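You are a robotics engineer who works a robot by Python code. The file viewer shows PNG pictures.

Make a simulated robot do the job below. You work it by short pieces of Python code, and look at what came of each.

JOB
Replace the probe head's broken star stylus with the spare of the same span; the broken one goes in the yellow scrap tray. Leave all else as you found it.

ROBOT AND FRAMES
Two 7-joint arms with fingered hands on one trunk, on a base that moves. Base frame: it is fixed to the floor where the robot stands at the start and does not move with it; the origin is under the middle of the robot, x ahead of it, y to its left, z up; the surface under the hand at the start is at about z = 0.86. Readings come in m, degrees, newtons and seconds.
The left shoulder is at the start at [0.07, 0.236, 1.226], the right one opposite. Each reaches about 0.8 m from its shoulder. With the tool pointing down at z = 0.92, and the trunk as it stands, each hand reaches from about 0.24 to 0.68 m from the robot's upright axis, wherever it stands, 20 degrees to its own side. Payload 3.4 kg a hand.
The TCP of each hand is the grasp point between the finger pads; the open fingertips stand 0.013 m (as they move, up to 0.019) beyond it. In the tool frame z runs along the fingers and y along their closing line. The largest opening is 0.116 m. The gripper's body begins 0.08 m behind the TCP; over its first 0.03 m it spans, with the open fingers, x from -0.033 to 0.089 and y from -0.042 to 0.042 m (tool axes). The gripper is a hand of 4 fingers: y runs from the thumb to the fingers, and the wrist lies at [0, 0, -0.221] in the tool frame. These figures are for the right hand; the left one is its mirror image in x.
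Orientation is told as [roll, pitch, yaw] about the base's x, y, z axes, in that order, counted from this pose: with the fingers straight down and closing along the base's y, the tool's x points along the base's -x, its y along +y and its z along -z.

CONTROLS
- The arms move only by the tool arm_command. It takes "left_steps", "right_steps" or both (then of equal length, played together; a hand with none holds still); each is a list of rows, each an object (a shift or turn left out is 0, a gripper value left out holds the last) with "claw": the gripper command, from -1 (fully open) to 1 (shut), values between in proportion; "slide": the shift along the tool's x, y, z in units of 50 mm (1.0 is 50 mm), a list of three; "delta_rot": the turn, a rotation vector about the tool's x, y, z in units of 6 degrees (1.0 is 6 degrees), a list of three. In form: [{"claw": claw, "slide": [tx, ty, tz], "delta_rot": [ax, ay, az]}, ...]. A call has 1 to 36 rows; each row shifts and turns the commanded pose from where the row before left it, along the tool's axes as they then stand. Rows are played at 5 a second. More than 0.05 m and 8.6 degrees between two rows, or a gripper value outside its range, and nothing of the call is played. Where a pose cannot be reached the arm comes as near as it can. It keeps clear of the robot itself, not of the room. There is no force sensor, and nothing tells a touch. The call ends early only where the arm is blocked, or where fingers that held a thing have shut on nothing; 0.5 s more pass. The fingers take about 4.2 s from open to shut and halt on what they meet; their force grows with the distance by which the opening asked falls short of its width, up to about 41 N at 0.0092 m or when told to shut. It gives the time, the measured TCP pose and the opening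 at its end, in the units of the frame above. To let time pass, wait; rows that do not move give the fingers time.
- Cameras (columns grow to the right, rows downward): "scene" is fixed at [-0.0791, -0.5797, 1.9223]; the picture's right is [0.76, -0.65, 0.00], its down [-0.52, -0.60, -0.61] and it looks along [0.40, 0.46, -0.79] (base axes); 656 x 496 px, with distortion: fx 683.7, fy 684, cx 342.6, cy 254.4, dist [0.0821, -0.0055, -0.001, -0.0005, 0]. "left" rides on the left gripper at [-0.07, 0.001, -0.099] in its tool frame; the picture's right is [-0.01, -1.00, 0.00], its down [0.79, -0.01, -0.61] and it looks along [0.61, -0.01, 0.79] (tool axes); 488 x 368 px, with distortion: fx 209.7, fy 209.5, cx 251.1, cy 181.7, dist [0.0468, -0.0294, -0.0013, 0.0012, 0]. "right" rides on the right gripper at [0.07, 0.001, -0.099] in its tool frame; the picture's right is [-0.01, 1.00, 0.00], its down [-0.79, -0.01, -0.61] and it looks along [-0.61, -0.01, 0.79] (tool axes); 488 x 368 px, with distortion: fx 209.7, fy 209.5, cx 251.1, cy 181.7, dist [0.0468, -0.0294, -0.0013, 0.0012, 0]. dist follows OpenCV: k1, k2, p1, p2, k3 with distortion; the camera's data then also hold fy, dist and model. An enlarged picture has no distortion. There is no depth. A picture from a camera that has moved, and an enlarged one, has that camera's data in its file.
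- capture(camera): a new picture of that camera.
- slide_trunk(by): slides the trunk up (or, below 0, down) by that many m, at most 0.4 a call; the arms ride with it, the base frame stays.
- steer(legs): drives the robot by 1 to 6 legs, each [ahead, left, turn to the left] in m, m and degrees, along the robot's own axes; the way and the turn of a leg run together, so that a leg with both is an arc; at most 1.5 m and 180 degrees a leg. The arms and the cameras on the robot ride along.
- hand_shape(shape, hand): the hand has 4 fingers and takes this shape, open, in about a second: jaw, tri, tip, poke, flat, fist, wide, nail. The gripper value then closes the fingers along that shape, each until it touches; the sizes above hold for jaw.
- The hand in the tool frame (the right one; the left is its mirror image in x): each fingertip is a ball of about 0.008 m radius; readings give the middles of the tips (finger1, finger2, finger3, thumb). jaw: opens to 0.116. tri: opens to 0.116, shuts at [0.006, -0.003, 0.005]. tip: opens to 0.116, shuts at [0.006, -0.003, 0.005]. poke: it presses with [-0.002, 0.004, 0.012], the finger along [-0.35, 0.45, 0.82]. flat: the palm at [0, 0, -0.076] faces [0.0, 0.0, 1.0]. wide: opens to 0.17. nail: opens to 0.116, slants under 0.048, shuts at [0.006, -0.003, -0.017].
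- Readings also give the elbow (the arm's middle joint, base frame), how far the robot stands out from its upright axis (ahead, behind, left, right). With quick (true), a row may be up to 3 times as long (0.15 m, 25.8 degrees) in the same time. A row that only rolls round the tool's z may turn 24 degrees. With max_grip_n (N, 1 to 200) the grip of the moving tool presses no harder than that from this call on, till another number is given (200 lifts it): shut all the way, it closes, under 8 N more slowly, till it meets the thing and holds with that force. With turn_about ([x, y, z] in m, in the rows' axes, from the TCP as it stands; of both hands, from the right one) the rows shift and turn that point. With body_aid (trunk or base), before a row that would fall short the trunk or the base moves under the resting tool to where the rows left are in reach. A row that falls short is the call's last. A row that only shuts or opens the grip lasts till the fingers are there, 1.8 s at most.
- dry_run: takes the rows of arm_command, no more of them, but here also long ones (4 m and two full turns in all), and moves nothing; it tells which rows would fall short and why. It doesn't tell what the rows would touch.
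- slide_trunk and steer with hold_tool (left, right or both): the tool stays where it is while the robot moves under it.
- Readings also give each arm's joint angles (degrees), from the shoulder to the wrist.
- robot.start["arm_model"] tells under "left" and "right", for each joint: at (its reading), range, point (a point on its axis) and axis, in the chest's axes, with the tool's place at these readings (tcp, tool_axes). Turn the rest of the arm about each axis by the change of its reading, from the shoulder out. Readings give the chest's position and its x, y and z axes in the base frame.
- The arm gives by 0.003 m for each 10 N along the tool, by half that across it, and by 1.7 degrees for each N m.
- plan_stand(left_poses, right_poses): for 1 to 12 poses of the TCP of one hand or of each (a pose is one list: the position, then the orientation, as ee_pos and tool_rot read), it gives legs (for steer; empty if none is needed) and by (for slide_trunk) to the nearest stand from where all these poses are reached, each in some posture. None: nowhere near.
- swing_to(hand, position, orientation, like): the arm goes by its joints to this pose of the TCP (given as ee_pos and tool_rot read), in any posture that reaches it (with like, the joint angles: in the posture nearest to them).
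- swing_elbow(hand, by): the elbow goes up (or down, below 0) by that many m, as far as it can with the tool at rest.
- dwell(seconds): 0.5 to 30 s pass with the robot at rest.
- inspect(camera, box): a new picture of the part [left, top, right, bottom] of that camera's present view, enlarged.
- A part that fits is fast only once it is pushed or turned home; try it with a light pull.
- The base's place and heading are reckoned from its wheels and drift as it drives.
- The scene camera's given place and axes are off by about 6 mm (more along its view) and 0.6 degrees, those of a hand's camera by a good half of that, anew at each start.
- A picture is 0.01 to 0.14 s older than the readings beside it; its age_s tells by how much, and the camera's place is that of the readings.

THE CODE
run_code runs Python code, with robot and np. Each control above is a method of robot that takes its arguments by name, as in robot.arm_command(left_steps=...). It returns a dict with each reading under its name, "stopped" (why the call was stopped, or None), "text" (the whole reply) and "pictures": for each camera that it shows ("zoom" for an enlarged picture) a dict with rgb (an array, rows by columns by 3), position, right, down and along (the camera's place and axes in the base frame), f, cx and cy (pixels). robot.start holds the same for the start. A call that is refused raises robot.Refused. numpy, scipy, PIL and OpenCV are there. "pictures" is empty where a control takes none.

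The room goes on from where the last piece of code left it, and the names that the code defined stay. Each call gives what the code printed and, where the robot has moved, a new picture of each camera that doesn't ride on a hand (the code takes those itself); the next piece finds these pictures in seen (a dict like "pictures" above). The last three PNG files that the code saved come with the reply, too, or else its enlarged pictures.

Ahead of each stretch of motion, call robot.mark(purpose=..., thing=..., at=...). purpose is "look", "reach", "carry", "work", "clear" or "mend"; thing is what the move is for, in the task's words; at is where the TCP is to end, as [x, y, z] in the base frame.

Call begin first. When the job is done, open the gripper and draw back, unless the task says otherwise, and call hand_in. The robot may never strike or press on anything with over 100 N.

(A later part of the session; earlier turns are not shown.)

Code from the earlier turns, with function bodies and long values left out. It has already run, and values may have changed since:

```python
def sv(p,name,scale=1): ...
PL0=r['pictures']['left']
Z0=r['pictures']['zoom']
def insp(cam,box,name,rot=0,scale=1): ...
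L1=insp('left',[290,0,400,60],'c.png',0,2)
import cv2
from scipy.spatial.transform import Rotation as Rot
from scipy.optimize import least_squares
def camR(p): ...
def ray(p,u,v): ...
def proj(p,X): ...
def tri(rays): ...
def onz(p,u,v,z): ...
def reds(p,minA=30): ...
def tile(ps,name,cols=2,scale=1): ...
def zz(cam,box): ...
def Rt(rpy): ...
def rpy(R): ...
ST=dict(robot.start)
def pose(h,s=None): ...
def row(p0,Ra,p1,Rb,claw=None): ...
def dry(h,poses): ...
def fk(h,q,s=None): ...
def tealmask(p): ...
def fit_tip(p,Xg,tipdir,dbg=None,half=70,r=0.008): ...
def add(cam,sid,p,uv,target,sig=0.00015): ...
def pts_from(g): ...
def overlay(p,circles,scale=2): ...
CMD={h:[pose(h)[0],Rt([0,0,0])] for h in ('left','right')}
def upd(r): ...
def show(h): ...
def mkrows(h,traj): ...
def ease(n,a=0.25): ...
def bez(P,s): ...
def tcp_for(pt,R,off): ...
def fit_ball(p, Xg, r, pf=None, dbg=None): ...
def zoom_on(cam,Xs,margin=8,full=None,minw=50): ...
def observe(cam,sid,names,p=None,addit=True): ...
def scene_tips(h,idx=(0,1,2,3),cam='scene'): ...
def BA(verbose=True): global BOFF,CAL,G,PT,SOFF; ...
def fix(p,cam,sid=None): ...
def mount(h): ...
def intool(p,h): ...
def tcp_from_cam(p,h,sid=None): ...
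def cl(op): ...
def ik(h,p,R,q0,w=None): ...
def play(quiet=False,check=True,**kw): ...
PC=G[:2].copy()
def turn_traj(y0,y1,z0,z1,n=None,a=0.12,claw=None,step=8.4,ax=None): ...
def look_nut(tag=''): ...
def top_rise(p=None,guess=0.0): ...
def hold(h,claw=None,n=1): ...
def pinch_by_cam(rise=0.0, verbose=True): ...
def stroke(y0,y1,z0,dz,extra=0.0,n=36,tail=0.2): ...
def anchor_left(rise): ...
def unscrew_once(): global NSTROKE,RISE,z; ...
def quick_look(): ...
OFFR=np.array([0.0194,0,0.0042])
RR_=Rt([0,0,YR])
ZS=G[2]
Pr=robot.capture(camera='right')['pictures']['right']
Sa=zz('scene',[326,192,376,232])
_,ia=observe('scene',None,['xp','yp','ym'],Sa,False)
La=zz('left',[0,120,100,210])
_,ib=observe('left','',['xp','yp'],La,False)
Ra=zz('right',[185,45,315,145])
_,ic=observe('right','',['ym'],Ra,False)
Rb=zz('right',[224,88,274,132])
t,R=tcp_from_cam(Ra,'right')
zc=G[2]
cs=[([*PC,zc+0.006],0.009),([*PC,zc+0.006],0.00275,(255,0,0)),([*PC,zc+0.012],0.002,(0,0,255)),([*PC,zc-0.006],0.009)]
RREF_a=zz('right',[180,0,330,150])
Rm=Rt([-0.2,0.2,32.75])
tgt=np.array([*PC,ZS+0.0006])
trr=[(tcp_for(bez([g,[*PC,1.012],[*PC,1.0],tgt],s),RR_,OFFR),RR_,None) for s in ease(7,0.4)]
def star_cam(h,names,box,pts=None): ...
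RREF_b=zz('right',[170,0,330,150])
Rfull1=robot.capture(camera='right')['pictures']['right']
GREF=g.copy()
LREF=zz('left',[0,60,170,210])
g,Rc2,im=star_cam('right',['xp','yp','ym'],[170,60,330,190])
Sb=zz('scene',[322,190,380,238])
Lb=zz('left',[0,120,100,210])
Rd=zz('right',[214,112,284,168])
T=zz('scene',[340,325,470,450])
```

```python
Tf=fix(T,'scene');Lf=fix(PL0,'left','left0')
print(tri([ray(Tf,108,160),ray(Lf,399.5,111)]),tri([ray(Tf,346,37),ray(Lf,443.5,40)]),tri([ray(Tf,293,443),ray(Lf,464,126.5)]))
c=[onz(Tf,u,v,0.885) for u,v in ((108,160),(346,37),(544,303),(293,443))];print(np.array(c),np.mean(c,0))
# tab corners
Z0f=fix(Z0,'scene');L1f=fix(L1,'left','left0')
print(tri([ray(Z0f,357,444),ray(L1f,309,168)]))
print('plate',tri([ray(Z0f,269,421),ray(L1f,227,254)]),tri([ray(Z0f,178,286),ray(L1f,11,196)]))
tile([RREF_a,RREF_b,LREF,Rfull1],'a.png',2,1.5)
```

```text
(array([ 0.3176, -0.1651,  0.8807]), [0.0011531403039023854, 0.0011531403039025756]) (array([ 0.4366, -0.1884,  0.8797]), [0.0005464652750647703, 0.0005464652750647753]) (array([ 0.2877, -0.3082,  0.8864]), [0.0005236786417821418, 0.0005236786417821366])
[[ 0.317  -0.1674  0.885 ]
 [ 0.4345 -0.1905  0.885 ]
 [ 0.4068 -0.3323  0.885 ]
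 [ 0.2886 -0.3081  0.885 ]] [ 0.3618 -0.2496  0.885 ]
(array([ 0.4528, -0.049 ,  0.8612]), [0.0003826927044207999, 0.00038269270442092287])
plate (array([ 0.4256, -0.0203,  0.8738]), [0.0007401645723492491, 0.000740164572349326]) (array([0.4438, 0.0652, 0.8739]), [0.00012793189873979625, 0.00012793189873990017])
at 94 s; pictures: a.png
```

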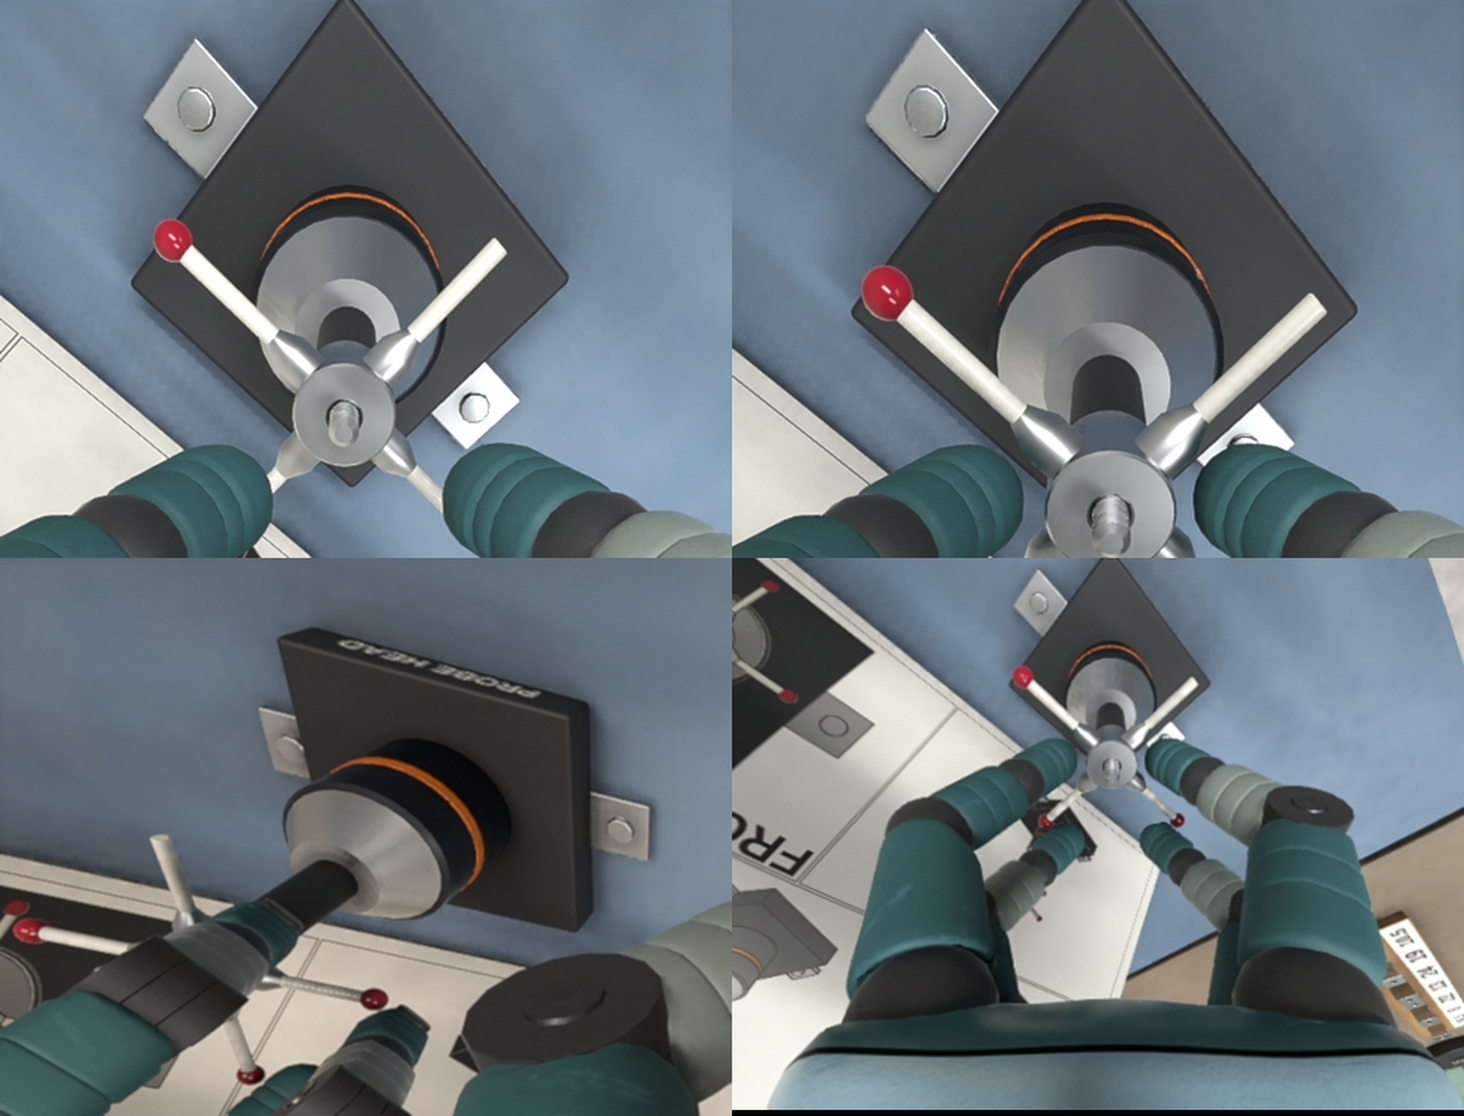

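```python
from scipy.interpolate import CubicSpline
def path_rows(pts_fn,vmax=0.04,v0=0.003,v1=0.003,acc=0.006):
    ss=np.linspace(0,1,2001);P=np.array([pts_fn(s) for s in ss]);L=np.r_[0,np.cumsum(np.linalg.norm(np.diff(P,axis=0),axis=1))]
    v=np.minimum(vmax,np.minimum(np.sqrt(v0**2+2*acc*L),np.sqrt(v1**2+2*acc*(L[-1]-L))))
    T=np.r_[0,np.cumsum(np.diff(L)/((v[1:]+v[:-1])/2))];n=int(np.ceil(T[-1]))
    tt=np.linspace(0,T[-1],n+1)[1:];return [(pts_fn(np.interp(t,T,ss)),np.interp(t,T,L)/L[-1]) for t in tt]
def chain(*segs):
    def fn(s):
        k=min(int(s*len(segs)),len(segs)-1);return bez(segs[k],s*len(segs)-k)
    return fn
def sstep(s,a,b): x=np.clip((s-a)/(b-a),0,1);return x*x*(3-2*x)
g0=GREF.copy();CMD['right']=[g0-RR_@OFFR,RR_]
g1=g0+[0,0,0.026]-0.0004*RR_[:,1];TR=np.array([0.355,-0.255,0.8745]);up=np.array([0,0,1.])
fn=chain([g0,g1],[g1,g1+0.035*up,[0.40,-0.17,1.03],TR+0.11*up,TR+0.02*up],[TR+0.02*up,TR])
trr=[]
for p,s in path_rows(fn,0.04,0.001,0.001,0.004):
    R=Rt([0,0,33+12*sstep(s,0.12,0.85)]);trr.append((tcp_for(p,R,OFFR),R,None))
print(len(trr))
robot.mark(purpose='carry',thing='broken star stylus to the yellow scrap tray',at=[float(x) for x in trr[-1][0]])
r=play(right=trr)
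Pr=robot.capture(camera='right')['pictures']['right'];T2=zz('scene',[340,325,470,450]);Rd=zz('right',[170,60,330,190])
SSTUD=zz('scene',[326,192,376,232]);LSTUD=zz('left',[0,120,100,210])
tile([Pr,Rd,T2,SSTUD],'a.png',2);sv(LSTUD,'b.png',2)
t,R=tcp_from_cam(Pr,'right');print(t+R@OFFR)
```

```text
20
t 99.0 stopped None right pos [ 0.369  -0.2422  0.8788] rot [0.1, 0.1, 45.1] open 0.0096
  cmd [ 0.3687 -0.2413  0.8787] [ 0.  0. 45.] err mm [ 0.2821 -0.9179  0.1   ]
  tips [[0.0191, 0.0159, 0.0042], [-0.0184, 0.0044, 0.0033], [-0.019, -0.0055, 0.0039], [0.019, -0.0139, 0.0042]]
  q [82.0, 67.0, -106.2, 123.9, -106.3, 72.4, 104.8] chest [0.0026, 0.0001, 1.226]
[ 0.3555 -0.2551  0.8743]
at 99 s; pictures: scene, a.png, b.png
```

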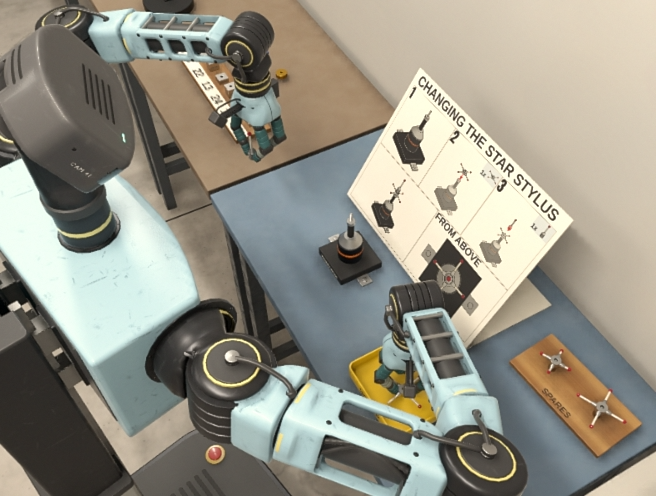

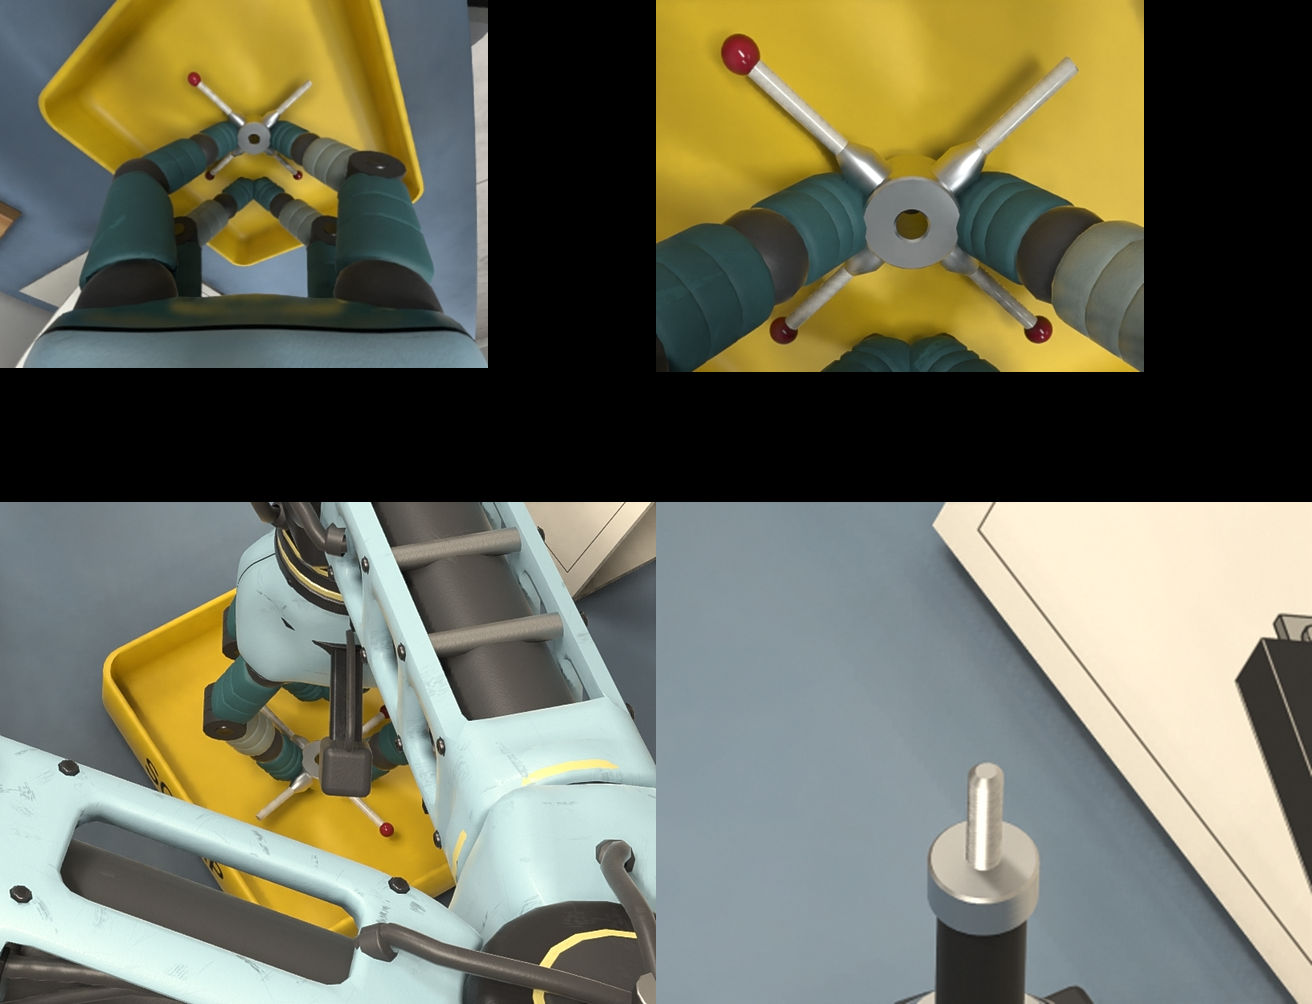

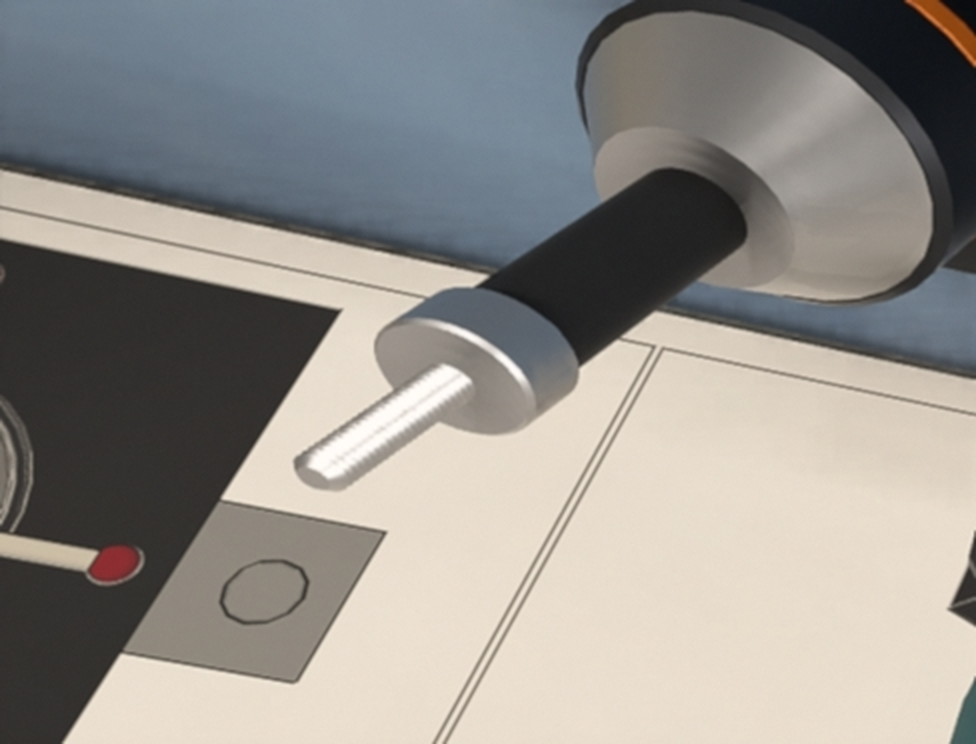

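```python
robot.mark(purpose='clear',thing='broken star stylus in the scrap tray',at=[float(x) for x in CMD['right'][0]])
r=play(right=hold('right',cl(0.024)),quiet=True)
Rrel=zz('right',[150,50,350,200])
SP=G[6:9].copy();YS=np.degrees(G[10])+45;RS_=Rt([0,0,YS])
g0=TR.copy();g1=SP+0.03*up
fn=chain([g0,g0+0.02*up],[g0+0.02*up,g0+0.09*up,[0.44,-0.39,0.98],g1+0.06*up,g1])
trr=[]
for p,s in path_rows(fn,0.04,0.003,0.002,0.006):
    R=Rt([0,0,45+(YS-45)*sstep(s,0.1,0.85)]);trr.append((tcp_for(p,R,OFFR),R,None))
print(len(trr),ST['right_fingertips'])
robot.mark(purpose='reach',thing='spare star stylus of the same span',at=[float(x) for x in tcp_for(SP,RS_,OFFR)])
r=play(right=trr)
g,Rc,im=star_cam('right',['a1','a2','a3','a4','b1','b2','b3','b4'],[180,50,360,190])
Rs1=zz('right',[185,50,315,150]);_,im2=observe('right','',['a1','a2','a3','a4'],Rs1,False);Rs2=zz('right',[222,92,278,136])
T2=zz('scene',[340,325,470,450])
tile([Rrel,im,im2,Rs2],'a.png',2);sv(T2,'b.png')
```

```text
16 [[0.0187, 0.0227, 0.0044], [-0.0187, 0.0188, 0.0037], [-0.0193, -0.0189, 0.0036], [0.0184, -0.0213, 0.0032]]
t 104.2 stopped None right pos [ 0.578  -0.4731  0.9253] rot [0.0, -0.5, 57.6] open 0.0252
  cmd [ 0.5758 -0.474   0.9263] [ 0.      0.     57.4719] err mm [ 2.2302  0.9038 -1.0343]
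  tips [[0.0186, 0.0199, 0.0043], [-0.0187, 0.0188, 0.0037], [-0.0191, -0.0205, 0.004], [0.0201, -0.0202, 0.0043]]
  q [84.0, 45.5, -97.3, 39.1, -83.2, 79.2, 25.6] chest [0.0045, -0.001, 1.2278]
given [ 0.5665 -0.4887  0.9211] [ 0.1959 -0.4216 57.6371]
seen [ 0.5689 -0.491   0.92  ] 2 [0.04 0.04]
a1 not seen
a2 not seen
right a3 [458.2008  51.7678] r 2.96 inl 56 off mm [-2.3841  2.3948  0.8982]
right a4 [92.4672 54.1635] r 2.92 inl 61 off mm [-2.0554  2.3379 -0.3791]
at 104 s; pictures: scene, a.png, b.png
```

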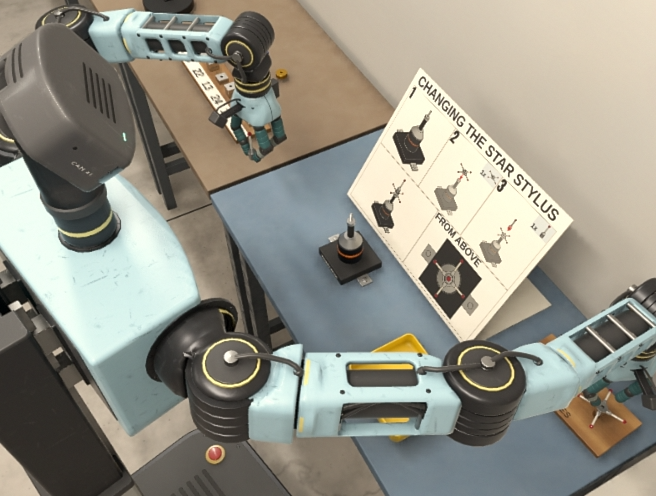

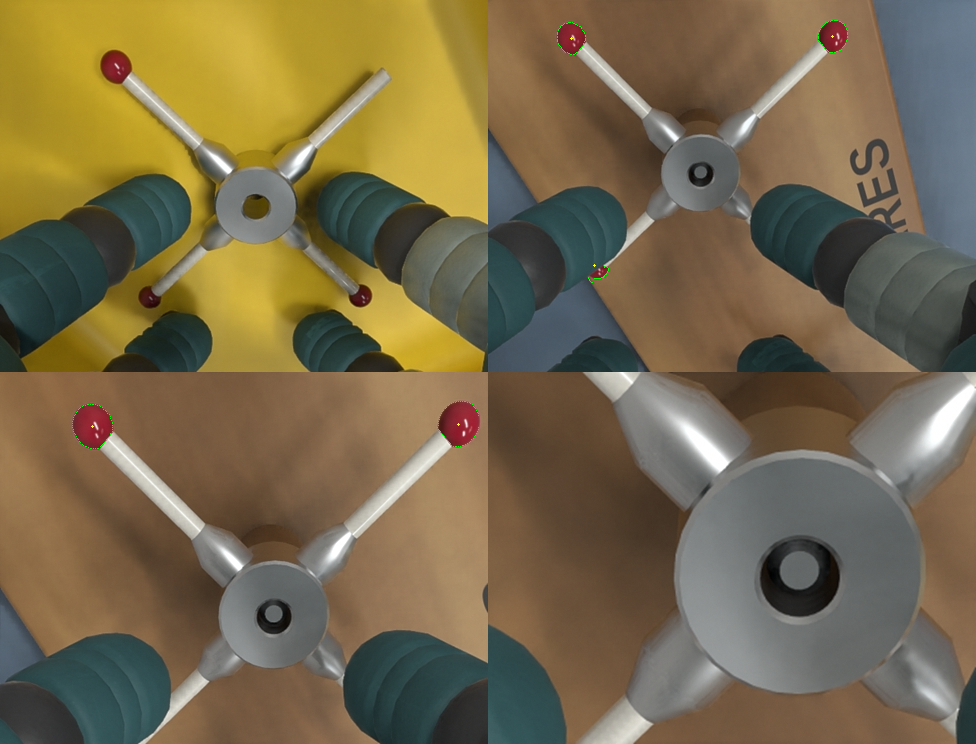

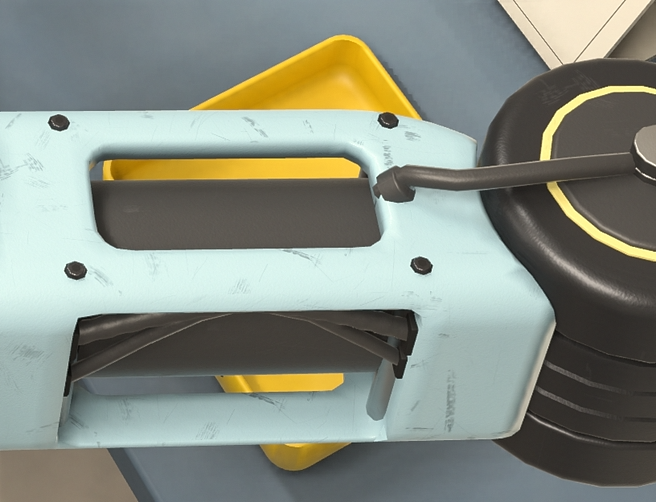

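```python
OFFR2=OFFR+[0,0.0004,0]
Rm=Rt([0.1,-0.45,57.6]);CMD['right']=[g-Rm@OFFR,Rm];g0=CMD['right'][0]+Rm@OFFR2
tgt=SP+0.0008*up
fn=chain([g0,SP+0.021*up,SP+0.018*up,tgt])
trr=[(tcp_for(p,RS_,OFFR2),RS_,None) for p,s in path_rows(fn,0.008,0.002,0.001,0.002)]
print(len(trr))
r=play(right=trr)
g,Rc,im=star_cam('right',['a1','a2','a3','a4'],[170,60,330,190]);print('rel mm',(g-SP)*1000,RS_.T@(g-SP)*1000)
Rd=zz('right',[214,112,284,168]);Sb=zz('scene',[570,375,640,435])
tile([im,Rd,Sb],'a.png',3)
```

```text
7
t 105.8 stopped None right pos [ 0.5746 -0.4718  0.8991] rot [0.3, 0.2, 57.6] open 0.0252
  cmd [ 0.5761 -0.4742  0.8971] [ 0.      0.     57.4719] err mm [-1.507   2.4189  1.9657]
  tips [[0.0186, 0.0199, 0.0043], [-0.0187, 0.0188, 0.0037], [-0.0191, -0.0205, 0.004], [0.0201, -0.0202, 0.0043]]
  q [80.8, 44.3, -97.3, 37.5, -83.0, 76.6, 25.1] chest [0.0045, -0.0009, 1.2278]
given [ 0.5627 -0.4888  0.8926] [ 0.4607  0.0294 57.6846]
seen [ 0.5652 -0.49    0.8929] 4 [0.09 0.1  0.05 0.06]
rel mm [-0.1191  0.3653  0.731 ] [-0.244   0.2969 -0.731 ]
at 106 s; pictures: scene, a.png
```

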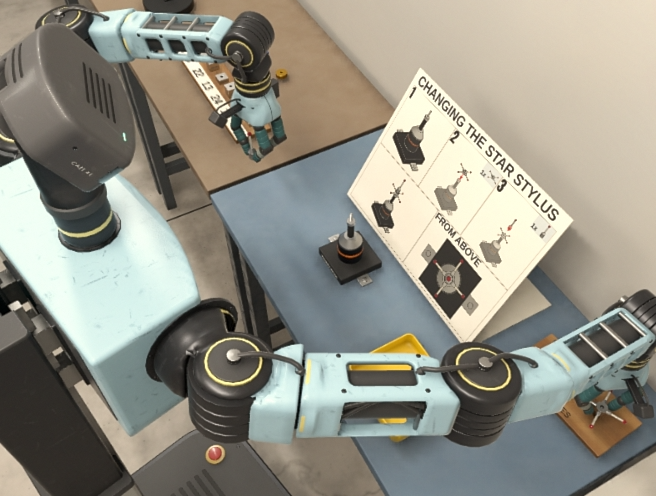

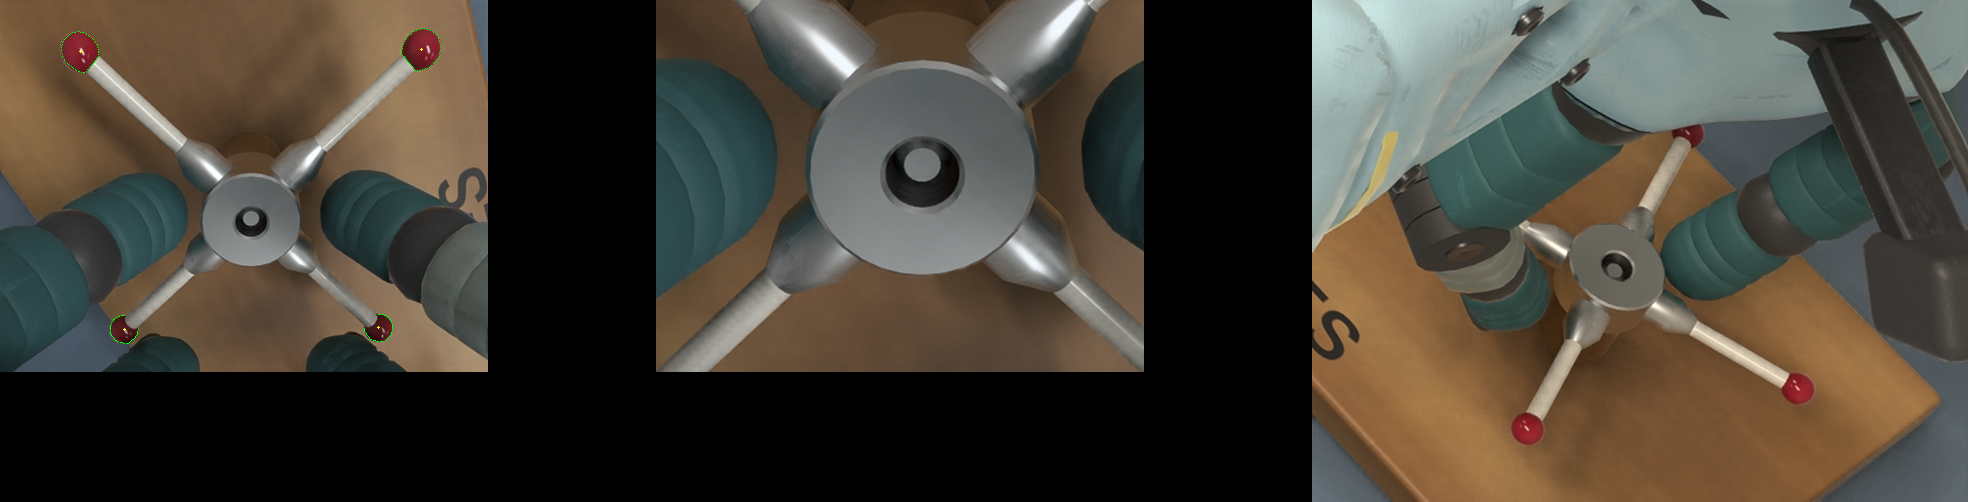

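```python
GSP=g.copy()
def star_in_hand(p=None,x0=None):
    p=p or zz('right',[170,60,330,190]);pt=intool(p,'right');im=p['rgb'].copy()
    ang=np.radians([45,135,225,315]);B=G[9]*np.stack([np.cos(ang),np.sin(ang),0*ang],1);c0=np.array([0.0194,0.0005,0.005]);ob=[]
    for b_ in B:
        b=fit_ball(p,c0+b_,0.003,pt,im)
        if b and b[2]>30: ob.append((b_,ray(pt,*b[0])))
    def f(x):
        Rr=Rot.from_rotvec(x[3:]).as_matrix();return np.concatenate([np.cross(x[:3]+Rr@b_-o,d) for b_,(o,d) in ob])*1000
    s=least_squares(f,np.r_[c0,0,0,0],x_scale=0.001)
    print('star in tool',s.x[:3]*1000,'rot',np.degrees(s.x[3:]),'n',len(ob),'res',np.abs(s.fun).max())
    return s.x[:3],Rot.from_rotvec(s.x[3:]).as_matrix(),im
star_in_hand(Rc)
r=play(right=hold('right',1.0),max_grip_n=12)
c,Rs,im=star_in_hand()
Rd=zz('right',[214,112,284,168]);Sb=zz('scene',[570,375,640,435])
tile([im,Rd,Sb],'a.png',3)
```

```text
star in tool [19.6402 -0.3336  4.9503] rot [ 0.1322 -0.0836  0.2341] n 4 res 0.011555624131683734
t 108.1 stopped None right pos [ 0.5745 -0.472   0.899 ] rot [0.3, 0.2, 57.6] open 0.0097
  cmd [ 0.5761 -0.4742  0.8971] [ 0.      0.     57.4719] err mm [-1.607   2.2189  1.8657]
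  tips [[0.0189, 0.0135, 0.0037], [-0.0191, 0.0048, 0.0047], [-0.0197, -0.006, 0.0047], [0.0197, -0.014, 0.0037]]
  q [80.8, 44.4, -97.3, 37.6, -83.0, 76.5, 25.1] chest [0.0045, -0.001, 1.2278]
star in tool [19.6033 -0.1538  3.984 ] rot [ 0.7344 -0.0992 -0.017 ] n 4 res 0.0052469830695671404
at 108 s; pictures: scene, a.png
```

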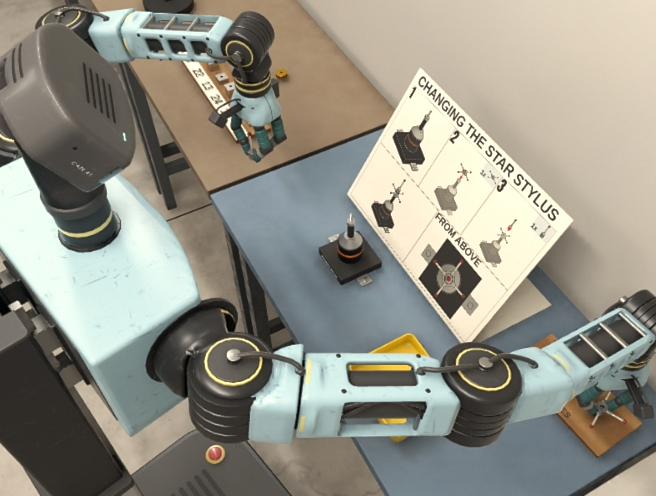

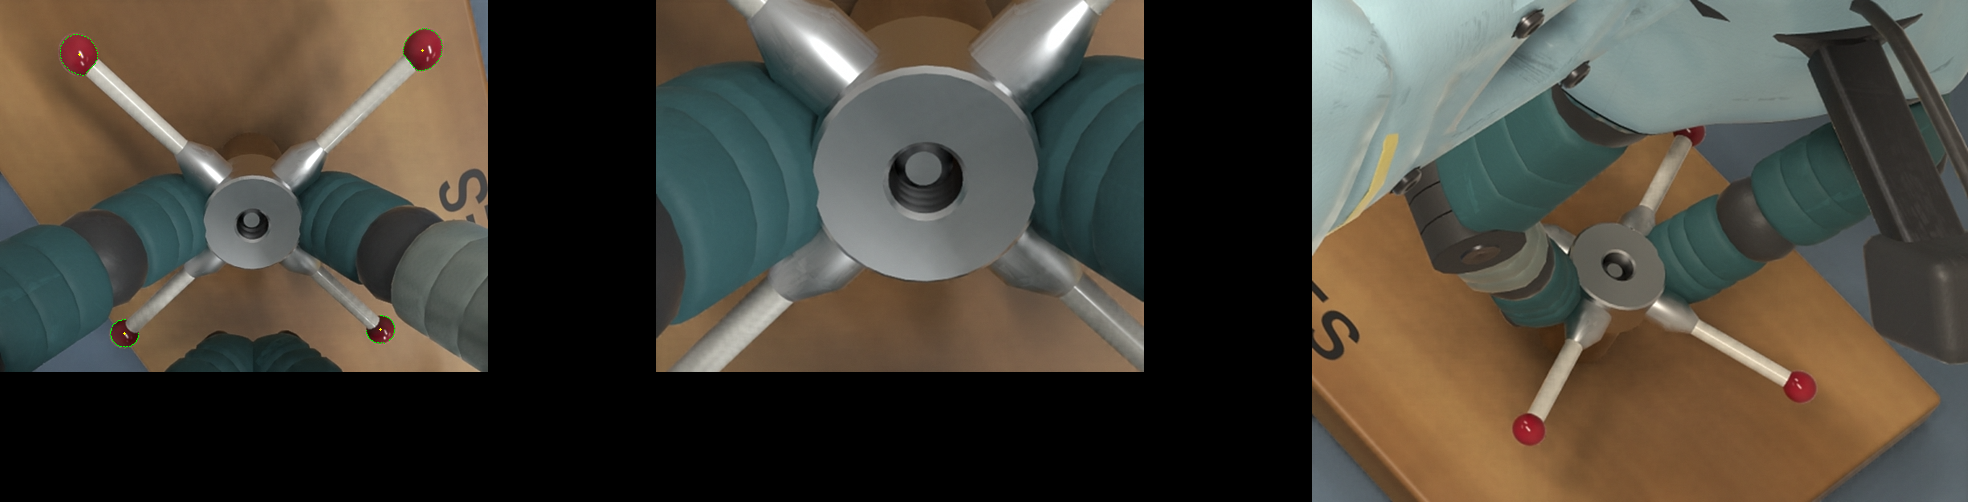

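```python
Sf=fix(SSTUD,'scene')
Xt,e=tri([ray(Sf,331,268),(PT['top'],up)]);print('stud tip',Xt,e);ZT=Xt[2]
CS=c.copy()
CMD['right']=[GSP-RS_@OFFR,RS_];g0=CMD['right'][0]+RS_@CS
HOV=np.array([*PC,ZT+0.0055+0.010])
fn=chain([g0,g0+0.018*up],[g0+0.018*up,g0+0.10*up,[0.45,-0.45,1.04],[0.445,-0.28,1.055]],[[0.445,-0.28,1.055],[0.44,-0.11,1.07],HOV+0.085*up,HOV])
Rend=Rt([0,0,np.degrees(G[4])+45])@Rs.T
dR=Rot.from_matrix(Rend@RS_.T).as_rotvec()
trr=[];BRb,BRt,BLb=np.array([0.498,-0.269,0.862]),np.array([0.648,-0.300,1.123]),np.array([0.582,0.137,0.866])
nb=np.cross(BLb-BRb,BRt-BRb);nb/=np.linalg.norm(nb);nb*=-np.sign(nb[0]);eb=(BLb-BRb)/np.linalg.norm(BLb-BRb)
hp=np.array([[x,y,z] for x in(-0.033,0.033) for y in(-0.07,0.07) for z in(-0.04,-0.1)]+[[x,y,0.015] for x in(-0.03,0.05) for y in(-0.03,0.03)])
for p,s in path_rows(fn,0.042,0.001,0.001,0.005):
    R=Rot.from_rotvec(dR*sstep(s,0.05,0.85)).as_matrix()@RS_;t=tcp_for(p,R,CS);trr.append((t,R,None))
    W=t+hp@R.T;print(p,round(np.maximum((W-BRb)@nb,-(W-BRb)@eb).min(),3))
assert abs(ZT-0.997)<0.003
robot.mark(purpose='carry',thing='spare star stylus onto the probe head stud',at=[float(x) for x in tcp_for([*PC,ZS],Rend,CS)])
r=play(right=trr)
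c,Rs,im=star_in_hand()
Sb=zz('scene',[322,180,380,234]);Lb=zz('left',[0,120,110,230]);Rd=zz('right',[170,0,330,150])
tile([Sb,Lb,im,Rd],'a.png',2)
```

```text
stud tip [0.4778 0.0135 0.9964] [0.00014342194475449585, 0.0001434219447544642]
[ 0.5652 -0.4902  0.8965] 0.128
[ 0.5652 -0.4902  0.9049] 0.127
[ 0.5649 -0.4901  0.9183] 0.127
[ 0.5616 -0.4888  0.9361] 0.126
[ 0.5527 -0.4844  0.9571] 0.124
[ 0.5375 -0.4751  0.9788] 0.117
[ 0.5173 -0.4591  0.9994] 0.105
[ 0.4948 -0.4346  1.0176] 0.104
[ 0.4739 -0.4018  1.0323] 0.082
[ 0.4586 -0.3645  1.0427] 0.072
[ 0.4491 -0.3246  1.0499] 0.074
[ 0.4451 -0.2833  1.0547] 0.086
[ 0.4446 -0.2418  1.0586] 0.096
[ 0.4456 -0.2003  1.0628] 0.104
[ 0.4483 -0.1588  1.0669] 0.111
[ 0.4525 -0.1176  1.0701] 0.115
[ 0.4578 -0.08    1.0712] 0.118
[ 0.4634 -0.0474  1.0691] 0.117
[ 0.469  -0.0207  1.0627] 0.114
[ 0.4737 -0.0013  1.0511] 0.107
[0.4764 0.009  1.0364] 0.1
[0.4774 0.0127 1.0237] 0.093
[0.4777 0.0135 1.0153] 0.089
[0.4777 0.0136 1.0119] 0.087
t 114.1 stopped None right pos [0.4902 0.0251 1.0155] rot [0.7, 0.1, 33.6] open 0.0096
  cmd [0.4941 0.0244 1.0158] [ 0.7344  0.0993 33.0248] err mm [-3.8909  0.7378 -0.3056]
  tips [[0.0189, 0.0135, 0.0037], [-0.0191, 0.0048, 0.0047], [-0.0197, -0.006, 0.0047], [0.0197, -0.014, 0.0037]]
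  q [97.1, 7.7, -96.9, 75.0, -81.2, 85.8, 123.1] chest [0.004, 0.0009, 1.225]
star in tool [19.7574 -0.1013  3.6884] rot [1.1334 0.0042 0.0283] n 4 res 0.018823065981030812
at 114 s; pictures: scene, a.png
```

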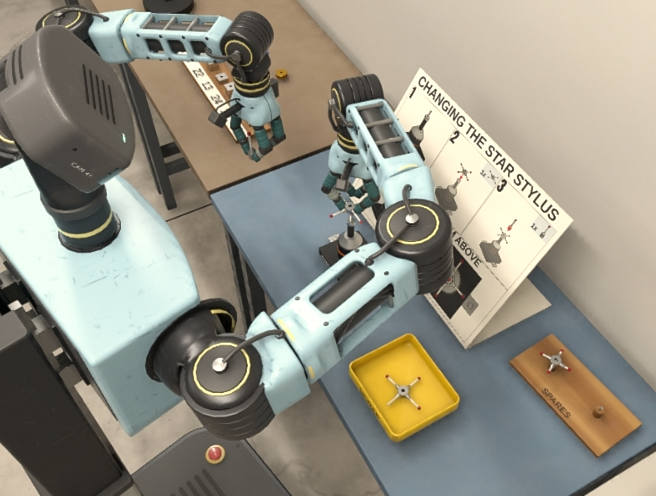

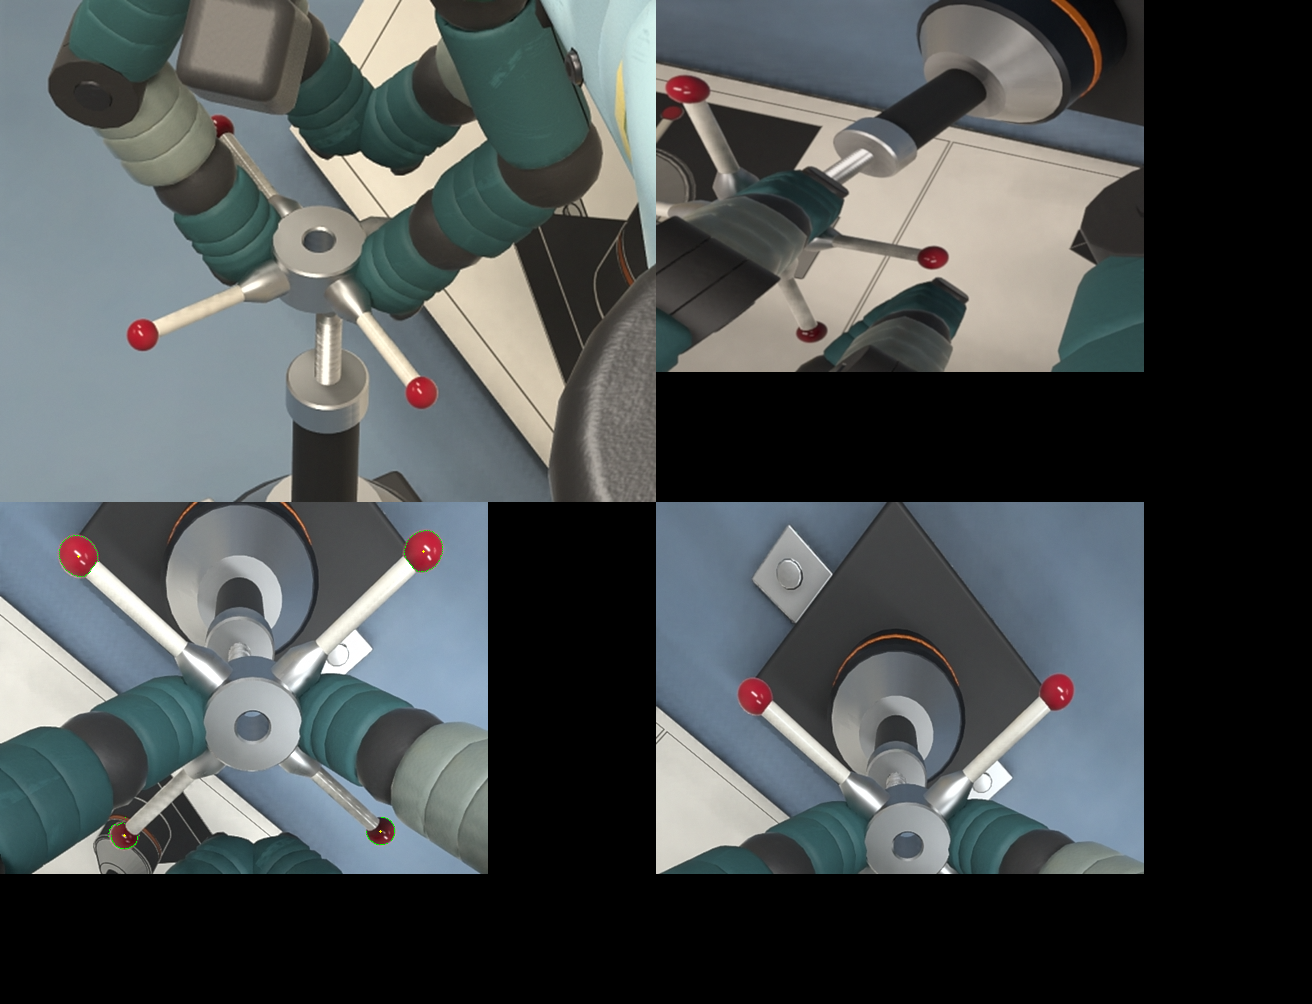

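```python
def shift_between(a,b,roi):
    x0,y0,x1,y1=roi
    def feat(p):
        g=cv2.GaussianBlur(np.log(p['rgb'].astype(np.float32)+25),(0,0),1.2)
        return np.sqrt(np.sqrt((cv2.Sobel(g,-1,1,0)**2+cv2.Sobel(g,-1,0,1)**2).sum(2))+0.05)
    A,B=feat(a),feat(b);m=10
    res=cv2.matchTemplate(B[y0-m:y1+m,x0-m:x1+m],A[y0:y1,x0:x1],cv2.TM_CCOEFF_NORMED)
    j,i=np.unravel_index(res.argmax(),res.shape)
    W=np.array([[1,0,x0+i-m],[0,1,y0+j-m]],np.float32)
    cc,W=cv2.findTransformECC(A[y0:y1,x0:x1].copy(),B,W,cv2.MOTION_TRANSLATION,(3,100,1e-6),None,1)
    return np.array([W[0,2]-x0,W[1,2]-y0]),cc
# true place of the left camera in La, from the old star's balls
Laf=fix(La,'left');offs=[]
for n in('xp','yp'):
    b=fit_ball(La,PT[n],0.003,Laf);o,d=ray(Laf,*b[0]);offs.append(o+d*((PT[n]-o)@d)-PT[n])
Laf['position']=Laf['position']-np.mean(offs,0)
XREF=np.array([*PC,0.94]);UVREF=proj(Laf,XREF)[0]
def left_corr():
    p=zz('left',[0,120,100,210]);sh,cc=shift_between(La,p,(280,12,476,160));pf=fix(p,'left')
    o,d=ray(pf,*(UVREF+sh));off=o+d*((XREF-o)@d)-XREF;print('left shift',sh,round(cc,3),'off',off*1000);return -off
def star_world(cg,usecam=('scene','left'),ag=None):
    ag=G[4] if ag is None else ag
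    B=G[3]*np.array([[np.cos(ag+i*np.pi/2),np.sin(ag+i*np.pi/2),0] for i in range(4)]);ob=[];ims=[]
    for cam in usecam:
        p=zz('scene',[322,184,380,240]) if cam=='scene' else zz('left',[0,115,110,230]);pf=fix(p,cam);im=p['rgb'].copy()
        if cam=='left': pf['position']=pf['position']+left_corr()
        for b_ in B:
            b=fit_ball(p,cg+b_,0.003,pf,im)
            if b and b[2]>44 and abs(b[1]-0.0029)<0.00015: ob.append((b_,ray(pf,*b[0]),cam))
        ims.append(im)
    def f(x):
        Rr=Rot.from_rotvec(x[3:]).as_matrix();return np.concatenate([np.cross(x[:3]+Rr@b_-o,d) for b_,(o,d),_ in ob])*1000
    s=least_squares(f,np.r_[cg,0,0,0],x_scale=0.001)
    print('star rel. seat mm',(s.x[:3]-G[:3])*1000,'rot',np.degrees(s.x[3:]),[o[2] for o in ob],'res',np.abs(s.fun).max())
    return s.x[:3],s.x[3:],ims
cw,rw,ims=star_world(HOV+[-0.002,0,0]);tile(ims,'a.png')
t,R=tcp_from_cam(Rd,'right');print((t+R@c-G[:3])*1000,np.degrees(Rot.from_matrix(R@Rs@Rt([0,0,np.degrees(G[4])+45]).T).as_rotvec()))
```

```text
left shift [-0.3864 -0.2252] 0.996 off [-1.5568 -2.2344  1.1176]
star rel. seat mm [-1.701   1.4841 28.5685] rot [-0.1912 -0.0824  0.3363] ['scene', 'scene', 'left', 'left', 'left'] res 0.12246563689317924
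[-1.9662  1.4951 29.5419] [-0.4165 -0.094   0.4068]
at 114 s; pictures: a.png
```

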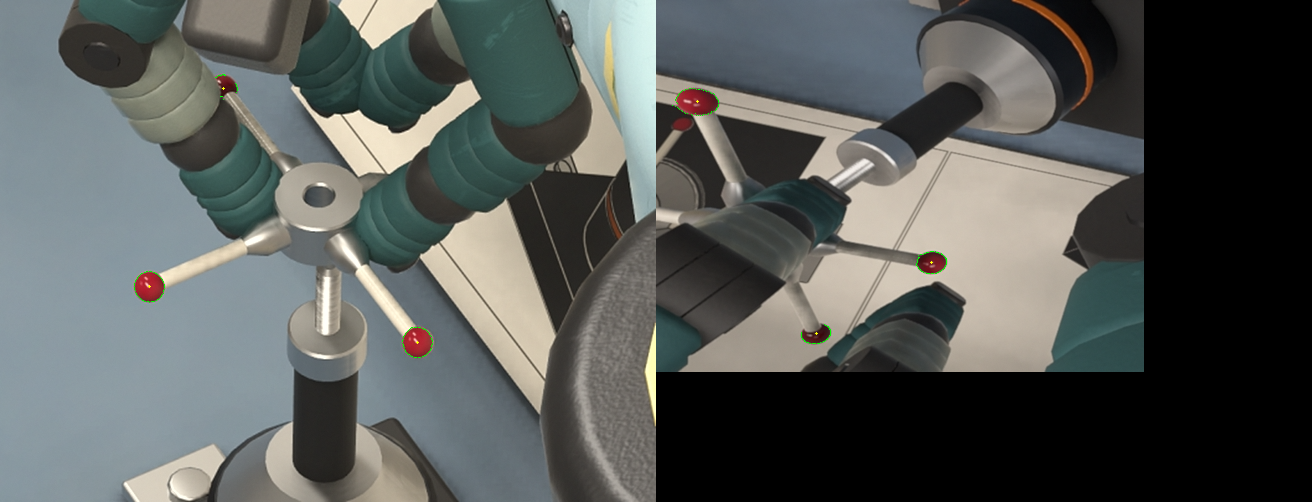

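```python
def rel_move(h,d,off,n=3,rot=None,lead=1.6,claw=None):
    p,R=CMD[h];g=p+R@off;out=[];d=np.array(d,float);rot=np.zeros(3) if rot is None else np.array(rot)
    for s in ease(n,0.4):
        k=min(1,s*lead);Rn=Rot.from_rotvec(rot*k).as_matrix()@R
        out.append((g+d*[k,k,s]-Rn@off,Rn,claw))
    return out
r=play(right=rel_move('right',G[:3]+0.0205*up-cw,c,4,-rw*0.8))
cw,rw,ims=star_world(G[:3]+0.0205*up);tile(ims+[zz('right',[214,100,284,168])],'a.png',3)
```

```text
t 115.3 stopped None right pos [0.4932 0.0241 1.0073] rot [0.6, 0.1, 32.9] open 0.0096
  cmd [0.4958 0.0228 1.0077] [ 0.8986  0.0716 32.756 ] err mm [-2.6467  1.3095 -0.4468]
  tips [[0.0189, 0.0135, 0.0037], [-0.0191, 0.0048, 0.0047], [-0.0197, -0.006, 0.0047], [0.0197, -0.014, 0.0037]]
  q [96.4, 7.8, -97.4, 74.7, -81.6, 85.1, 123.2] chest [0.004, 0.001, 1.225]
left shift [-0.4248 -0.0676] 0.996 off [-1.5608 -2.2046  1.0879]
star rel. seat mm [ 0.0212 -0.3471 20.7224] rot [-0.2389 -0.0006 -0.1713] ['scene', 'scene', 'left', 'left', 'left'] res 0.12082846545805048
at 115 s; pictures: scene, a.png
```

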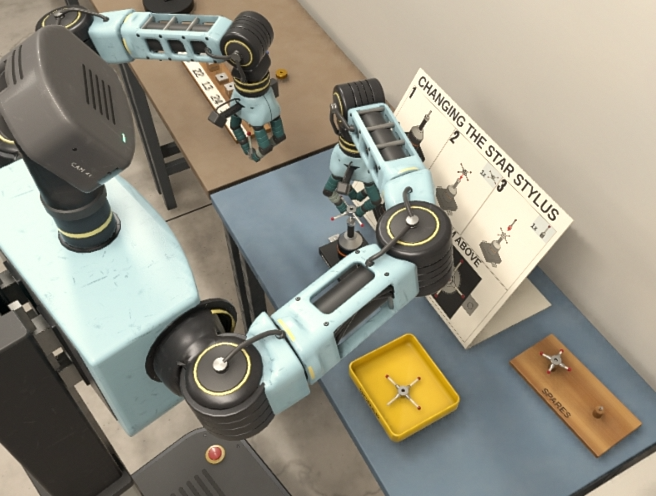

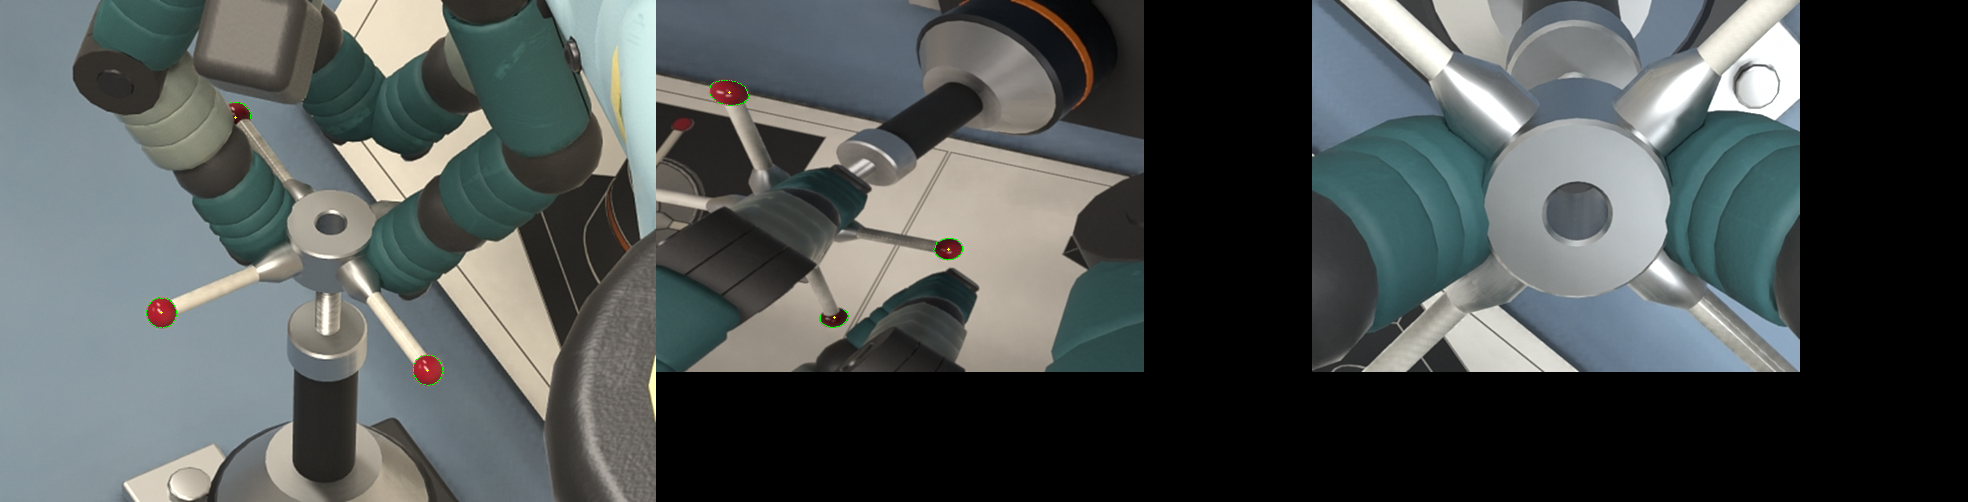

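```python
r=play(right=rel_move('right',G[:3]+0.012*up-cw,c,4,None,2.5))
cw,rw,ims=star_world(G[:3]+0.012*up);c,Rs,im=star_in_hand();tile(ims+[zz('right',[214,100,284,168])],'a.png',3)
ok=abs(cw[2]-G[2]-0.012)<0.0012 and np.linalg.norm(cw[:2]-G[:2])<0.0008 and np.degrees(np.linalg.norm(rw[:2]))<1.5
print(ok)
if ok:
    r=play(right=rel_move('right',G[:3]-0.0004*up-cw,c,6,None,2.5))
    cw,rw,ims=star_world(G[:3]);c,Rs,im=star_in_hand();tile(ims+[zz('right',[214,100,284,168])],'b.png',3)
```

```text
t 116.4 stopped None right pos [0.495  0.0232 0.9993] rot [0.6, 0.1, 32.9] open 0.0096
  cmd [0.4958 0.0231 0.999 ] [ 0.8986  0.0716 32.756 ] err mm [-0.8255  0.0624  0.2756]
  tips [[0.0189, 0.0135, 0.0037], [-0.0191, 0.0048, 0.0047], [-0.0197, -0.006, 0.0047], [0.0197, -0.014, 0.0037]]
  q [95.6, 7.7, -98.0, 74.6, -82.2, 84.3, 123.2] chest [0.0041, 0.001, 1.225]
left shift [-0.7553 -0.3618] 0.995 off [-1.6077 -2.1897  1.0478]
star rel. seat mm [ 0.5714 -0.1941 11.8369] rot [-0.2491  0.0445 -0.1482] ['scene', 'scene', 'left', 'left', 'left'] res 0.13659470461439144
star in tool [19.8266 -0.1415  3.5489] rot [1.3121 0.0312 0.1494] n 4 res 0.07919982481930168
True
t 118.1 stopped None right pos [0.4939 0.0234 0.9882] rot [0.6, 0.1, 32.9] open 0.0096
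  cmd [0.4953 0.0233 0.9868] [ 0.8986  0.0716 32.756 ] err mm [-1.3541  0.0683  1.4125]
  tips [[0.0189, 0.0135, 0.0037], [-0.0191, 0.0048, 0.0047], [-0.0197, -0.006, 0.0047], [0.0197, -0.014, 0.0037]]
  q [94.6, 7.8, -98.7, 75.0, -83.0, 83.2, 123.5] chest [0.0042, 0.0011, 1.225]
left shift [-1.1339 -0.5277] 0.991 off [-1.5454 -2.167   1.0652]
star rel. seat mm [-0.5365 -0.3137  0.5547] rot [-0.3222 -0.0415 -0.0532] ['scene', 'scene', 'left', 'left', 'left', 'left'] res 0.19705538552913793
star in tool [19.6695 -0.1422  3.4927] rot [1.3102 0.122  0.1071] n 4 res 0.09815748051287057
at 118 s; pictures: scene, a.png, b.png
```

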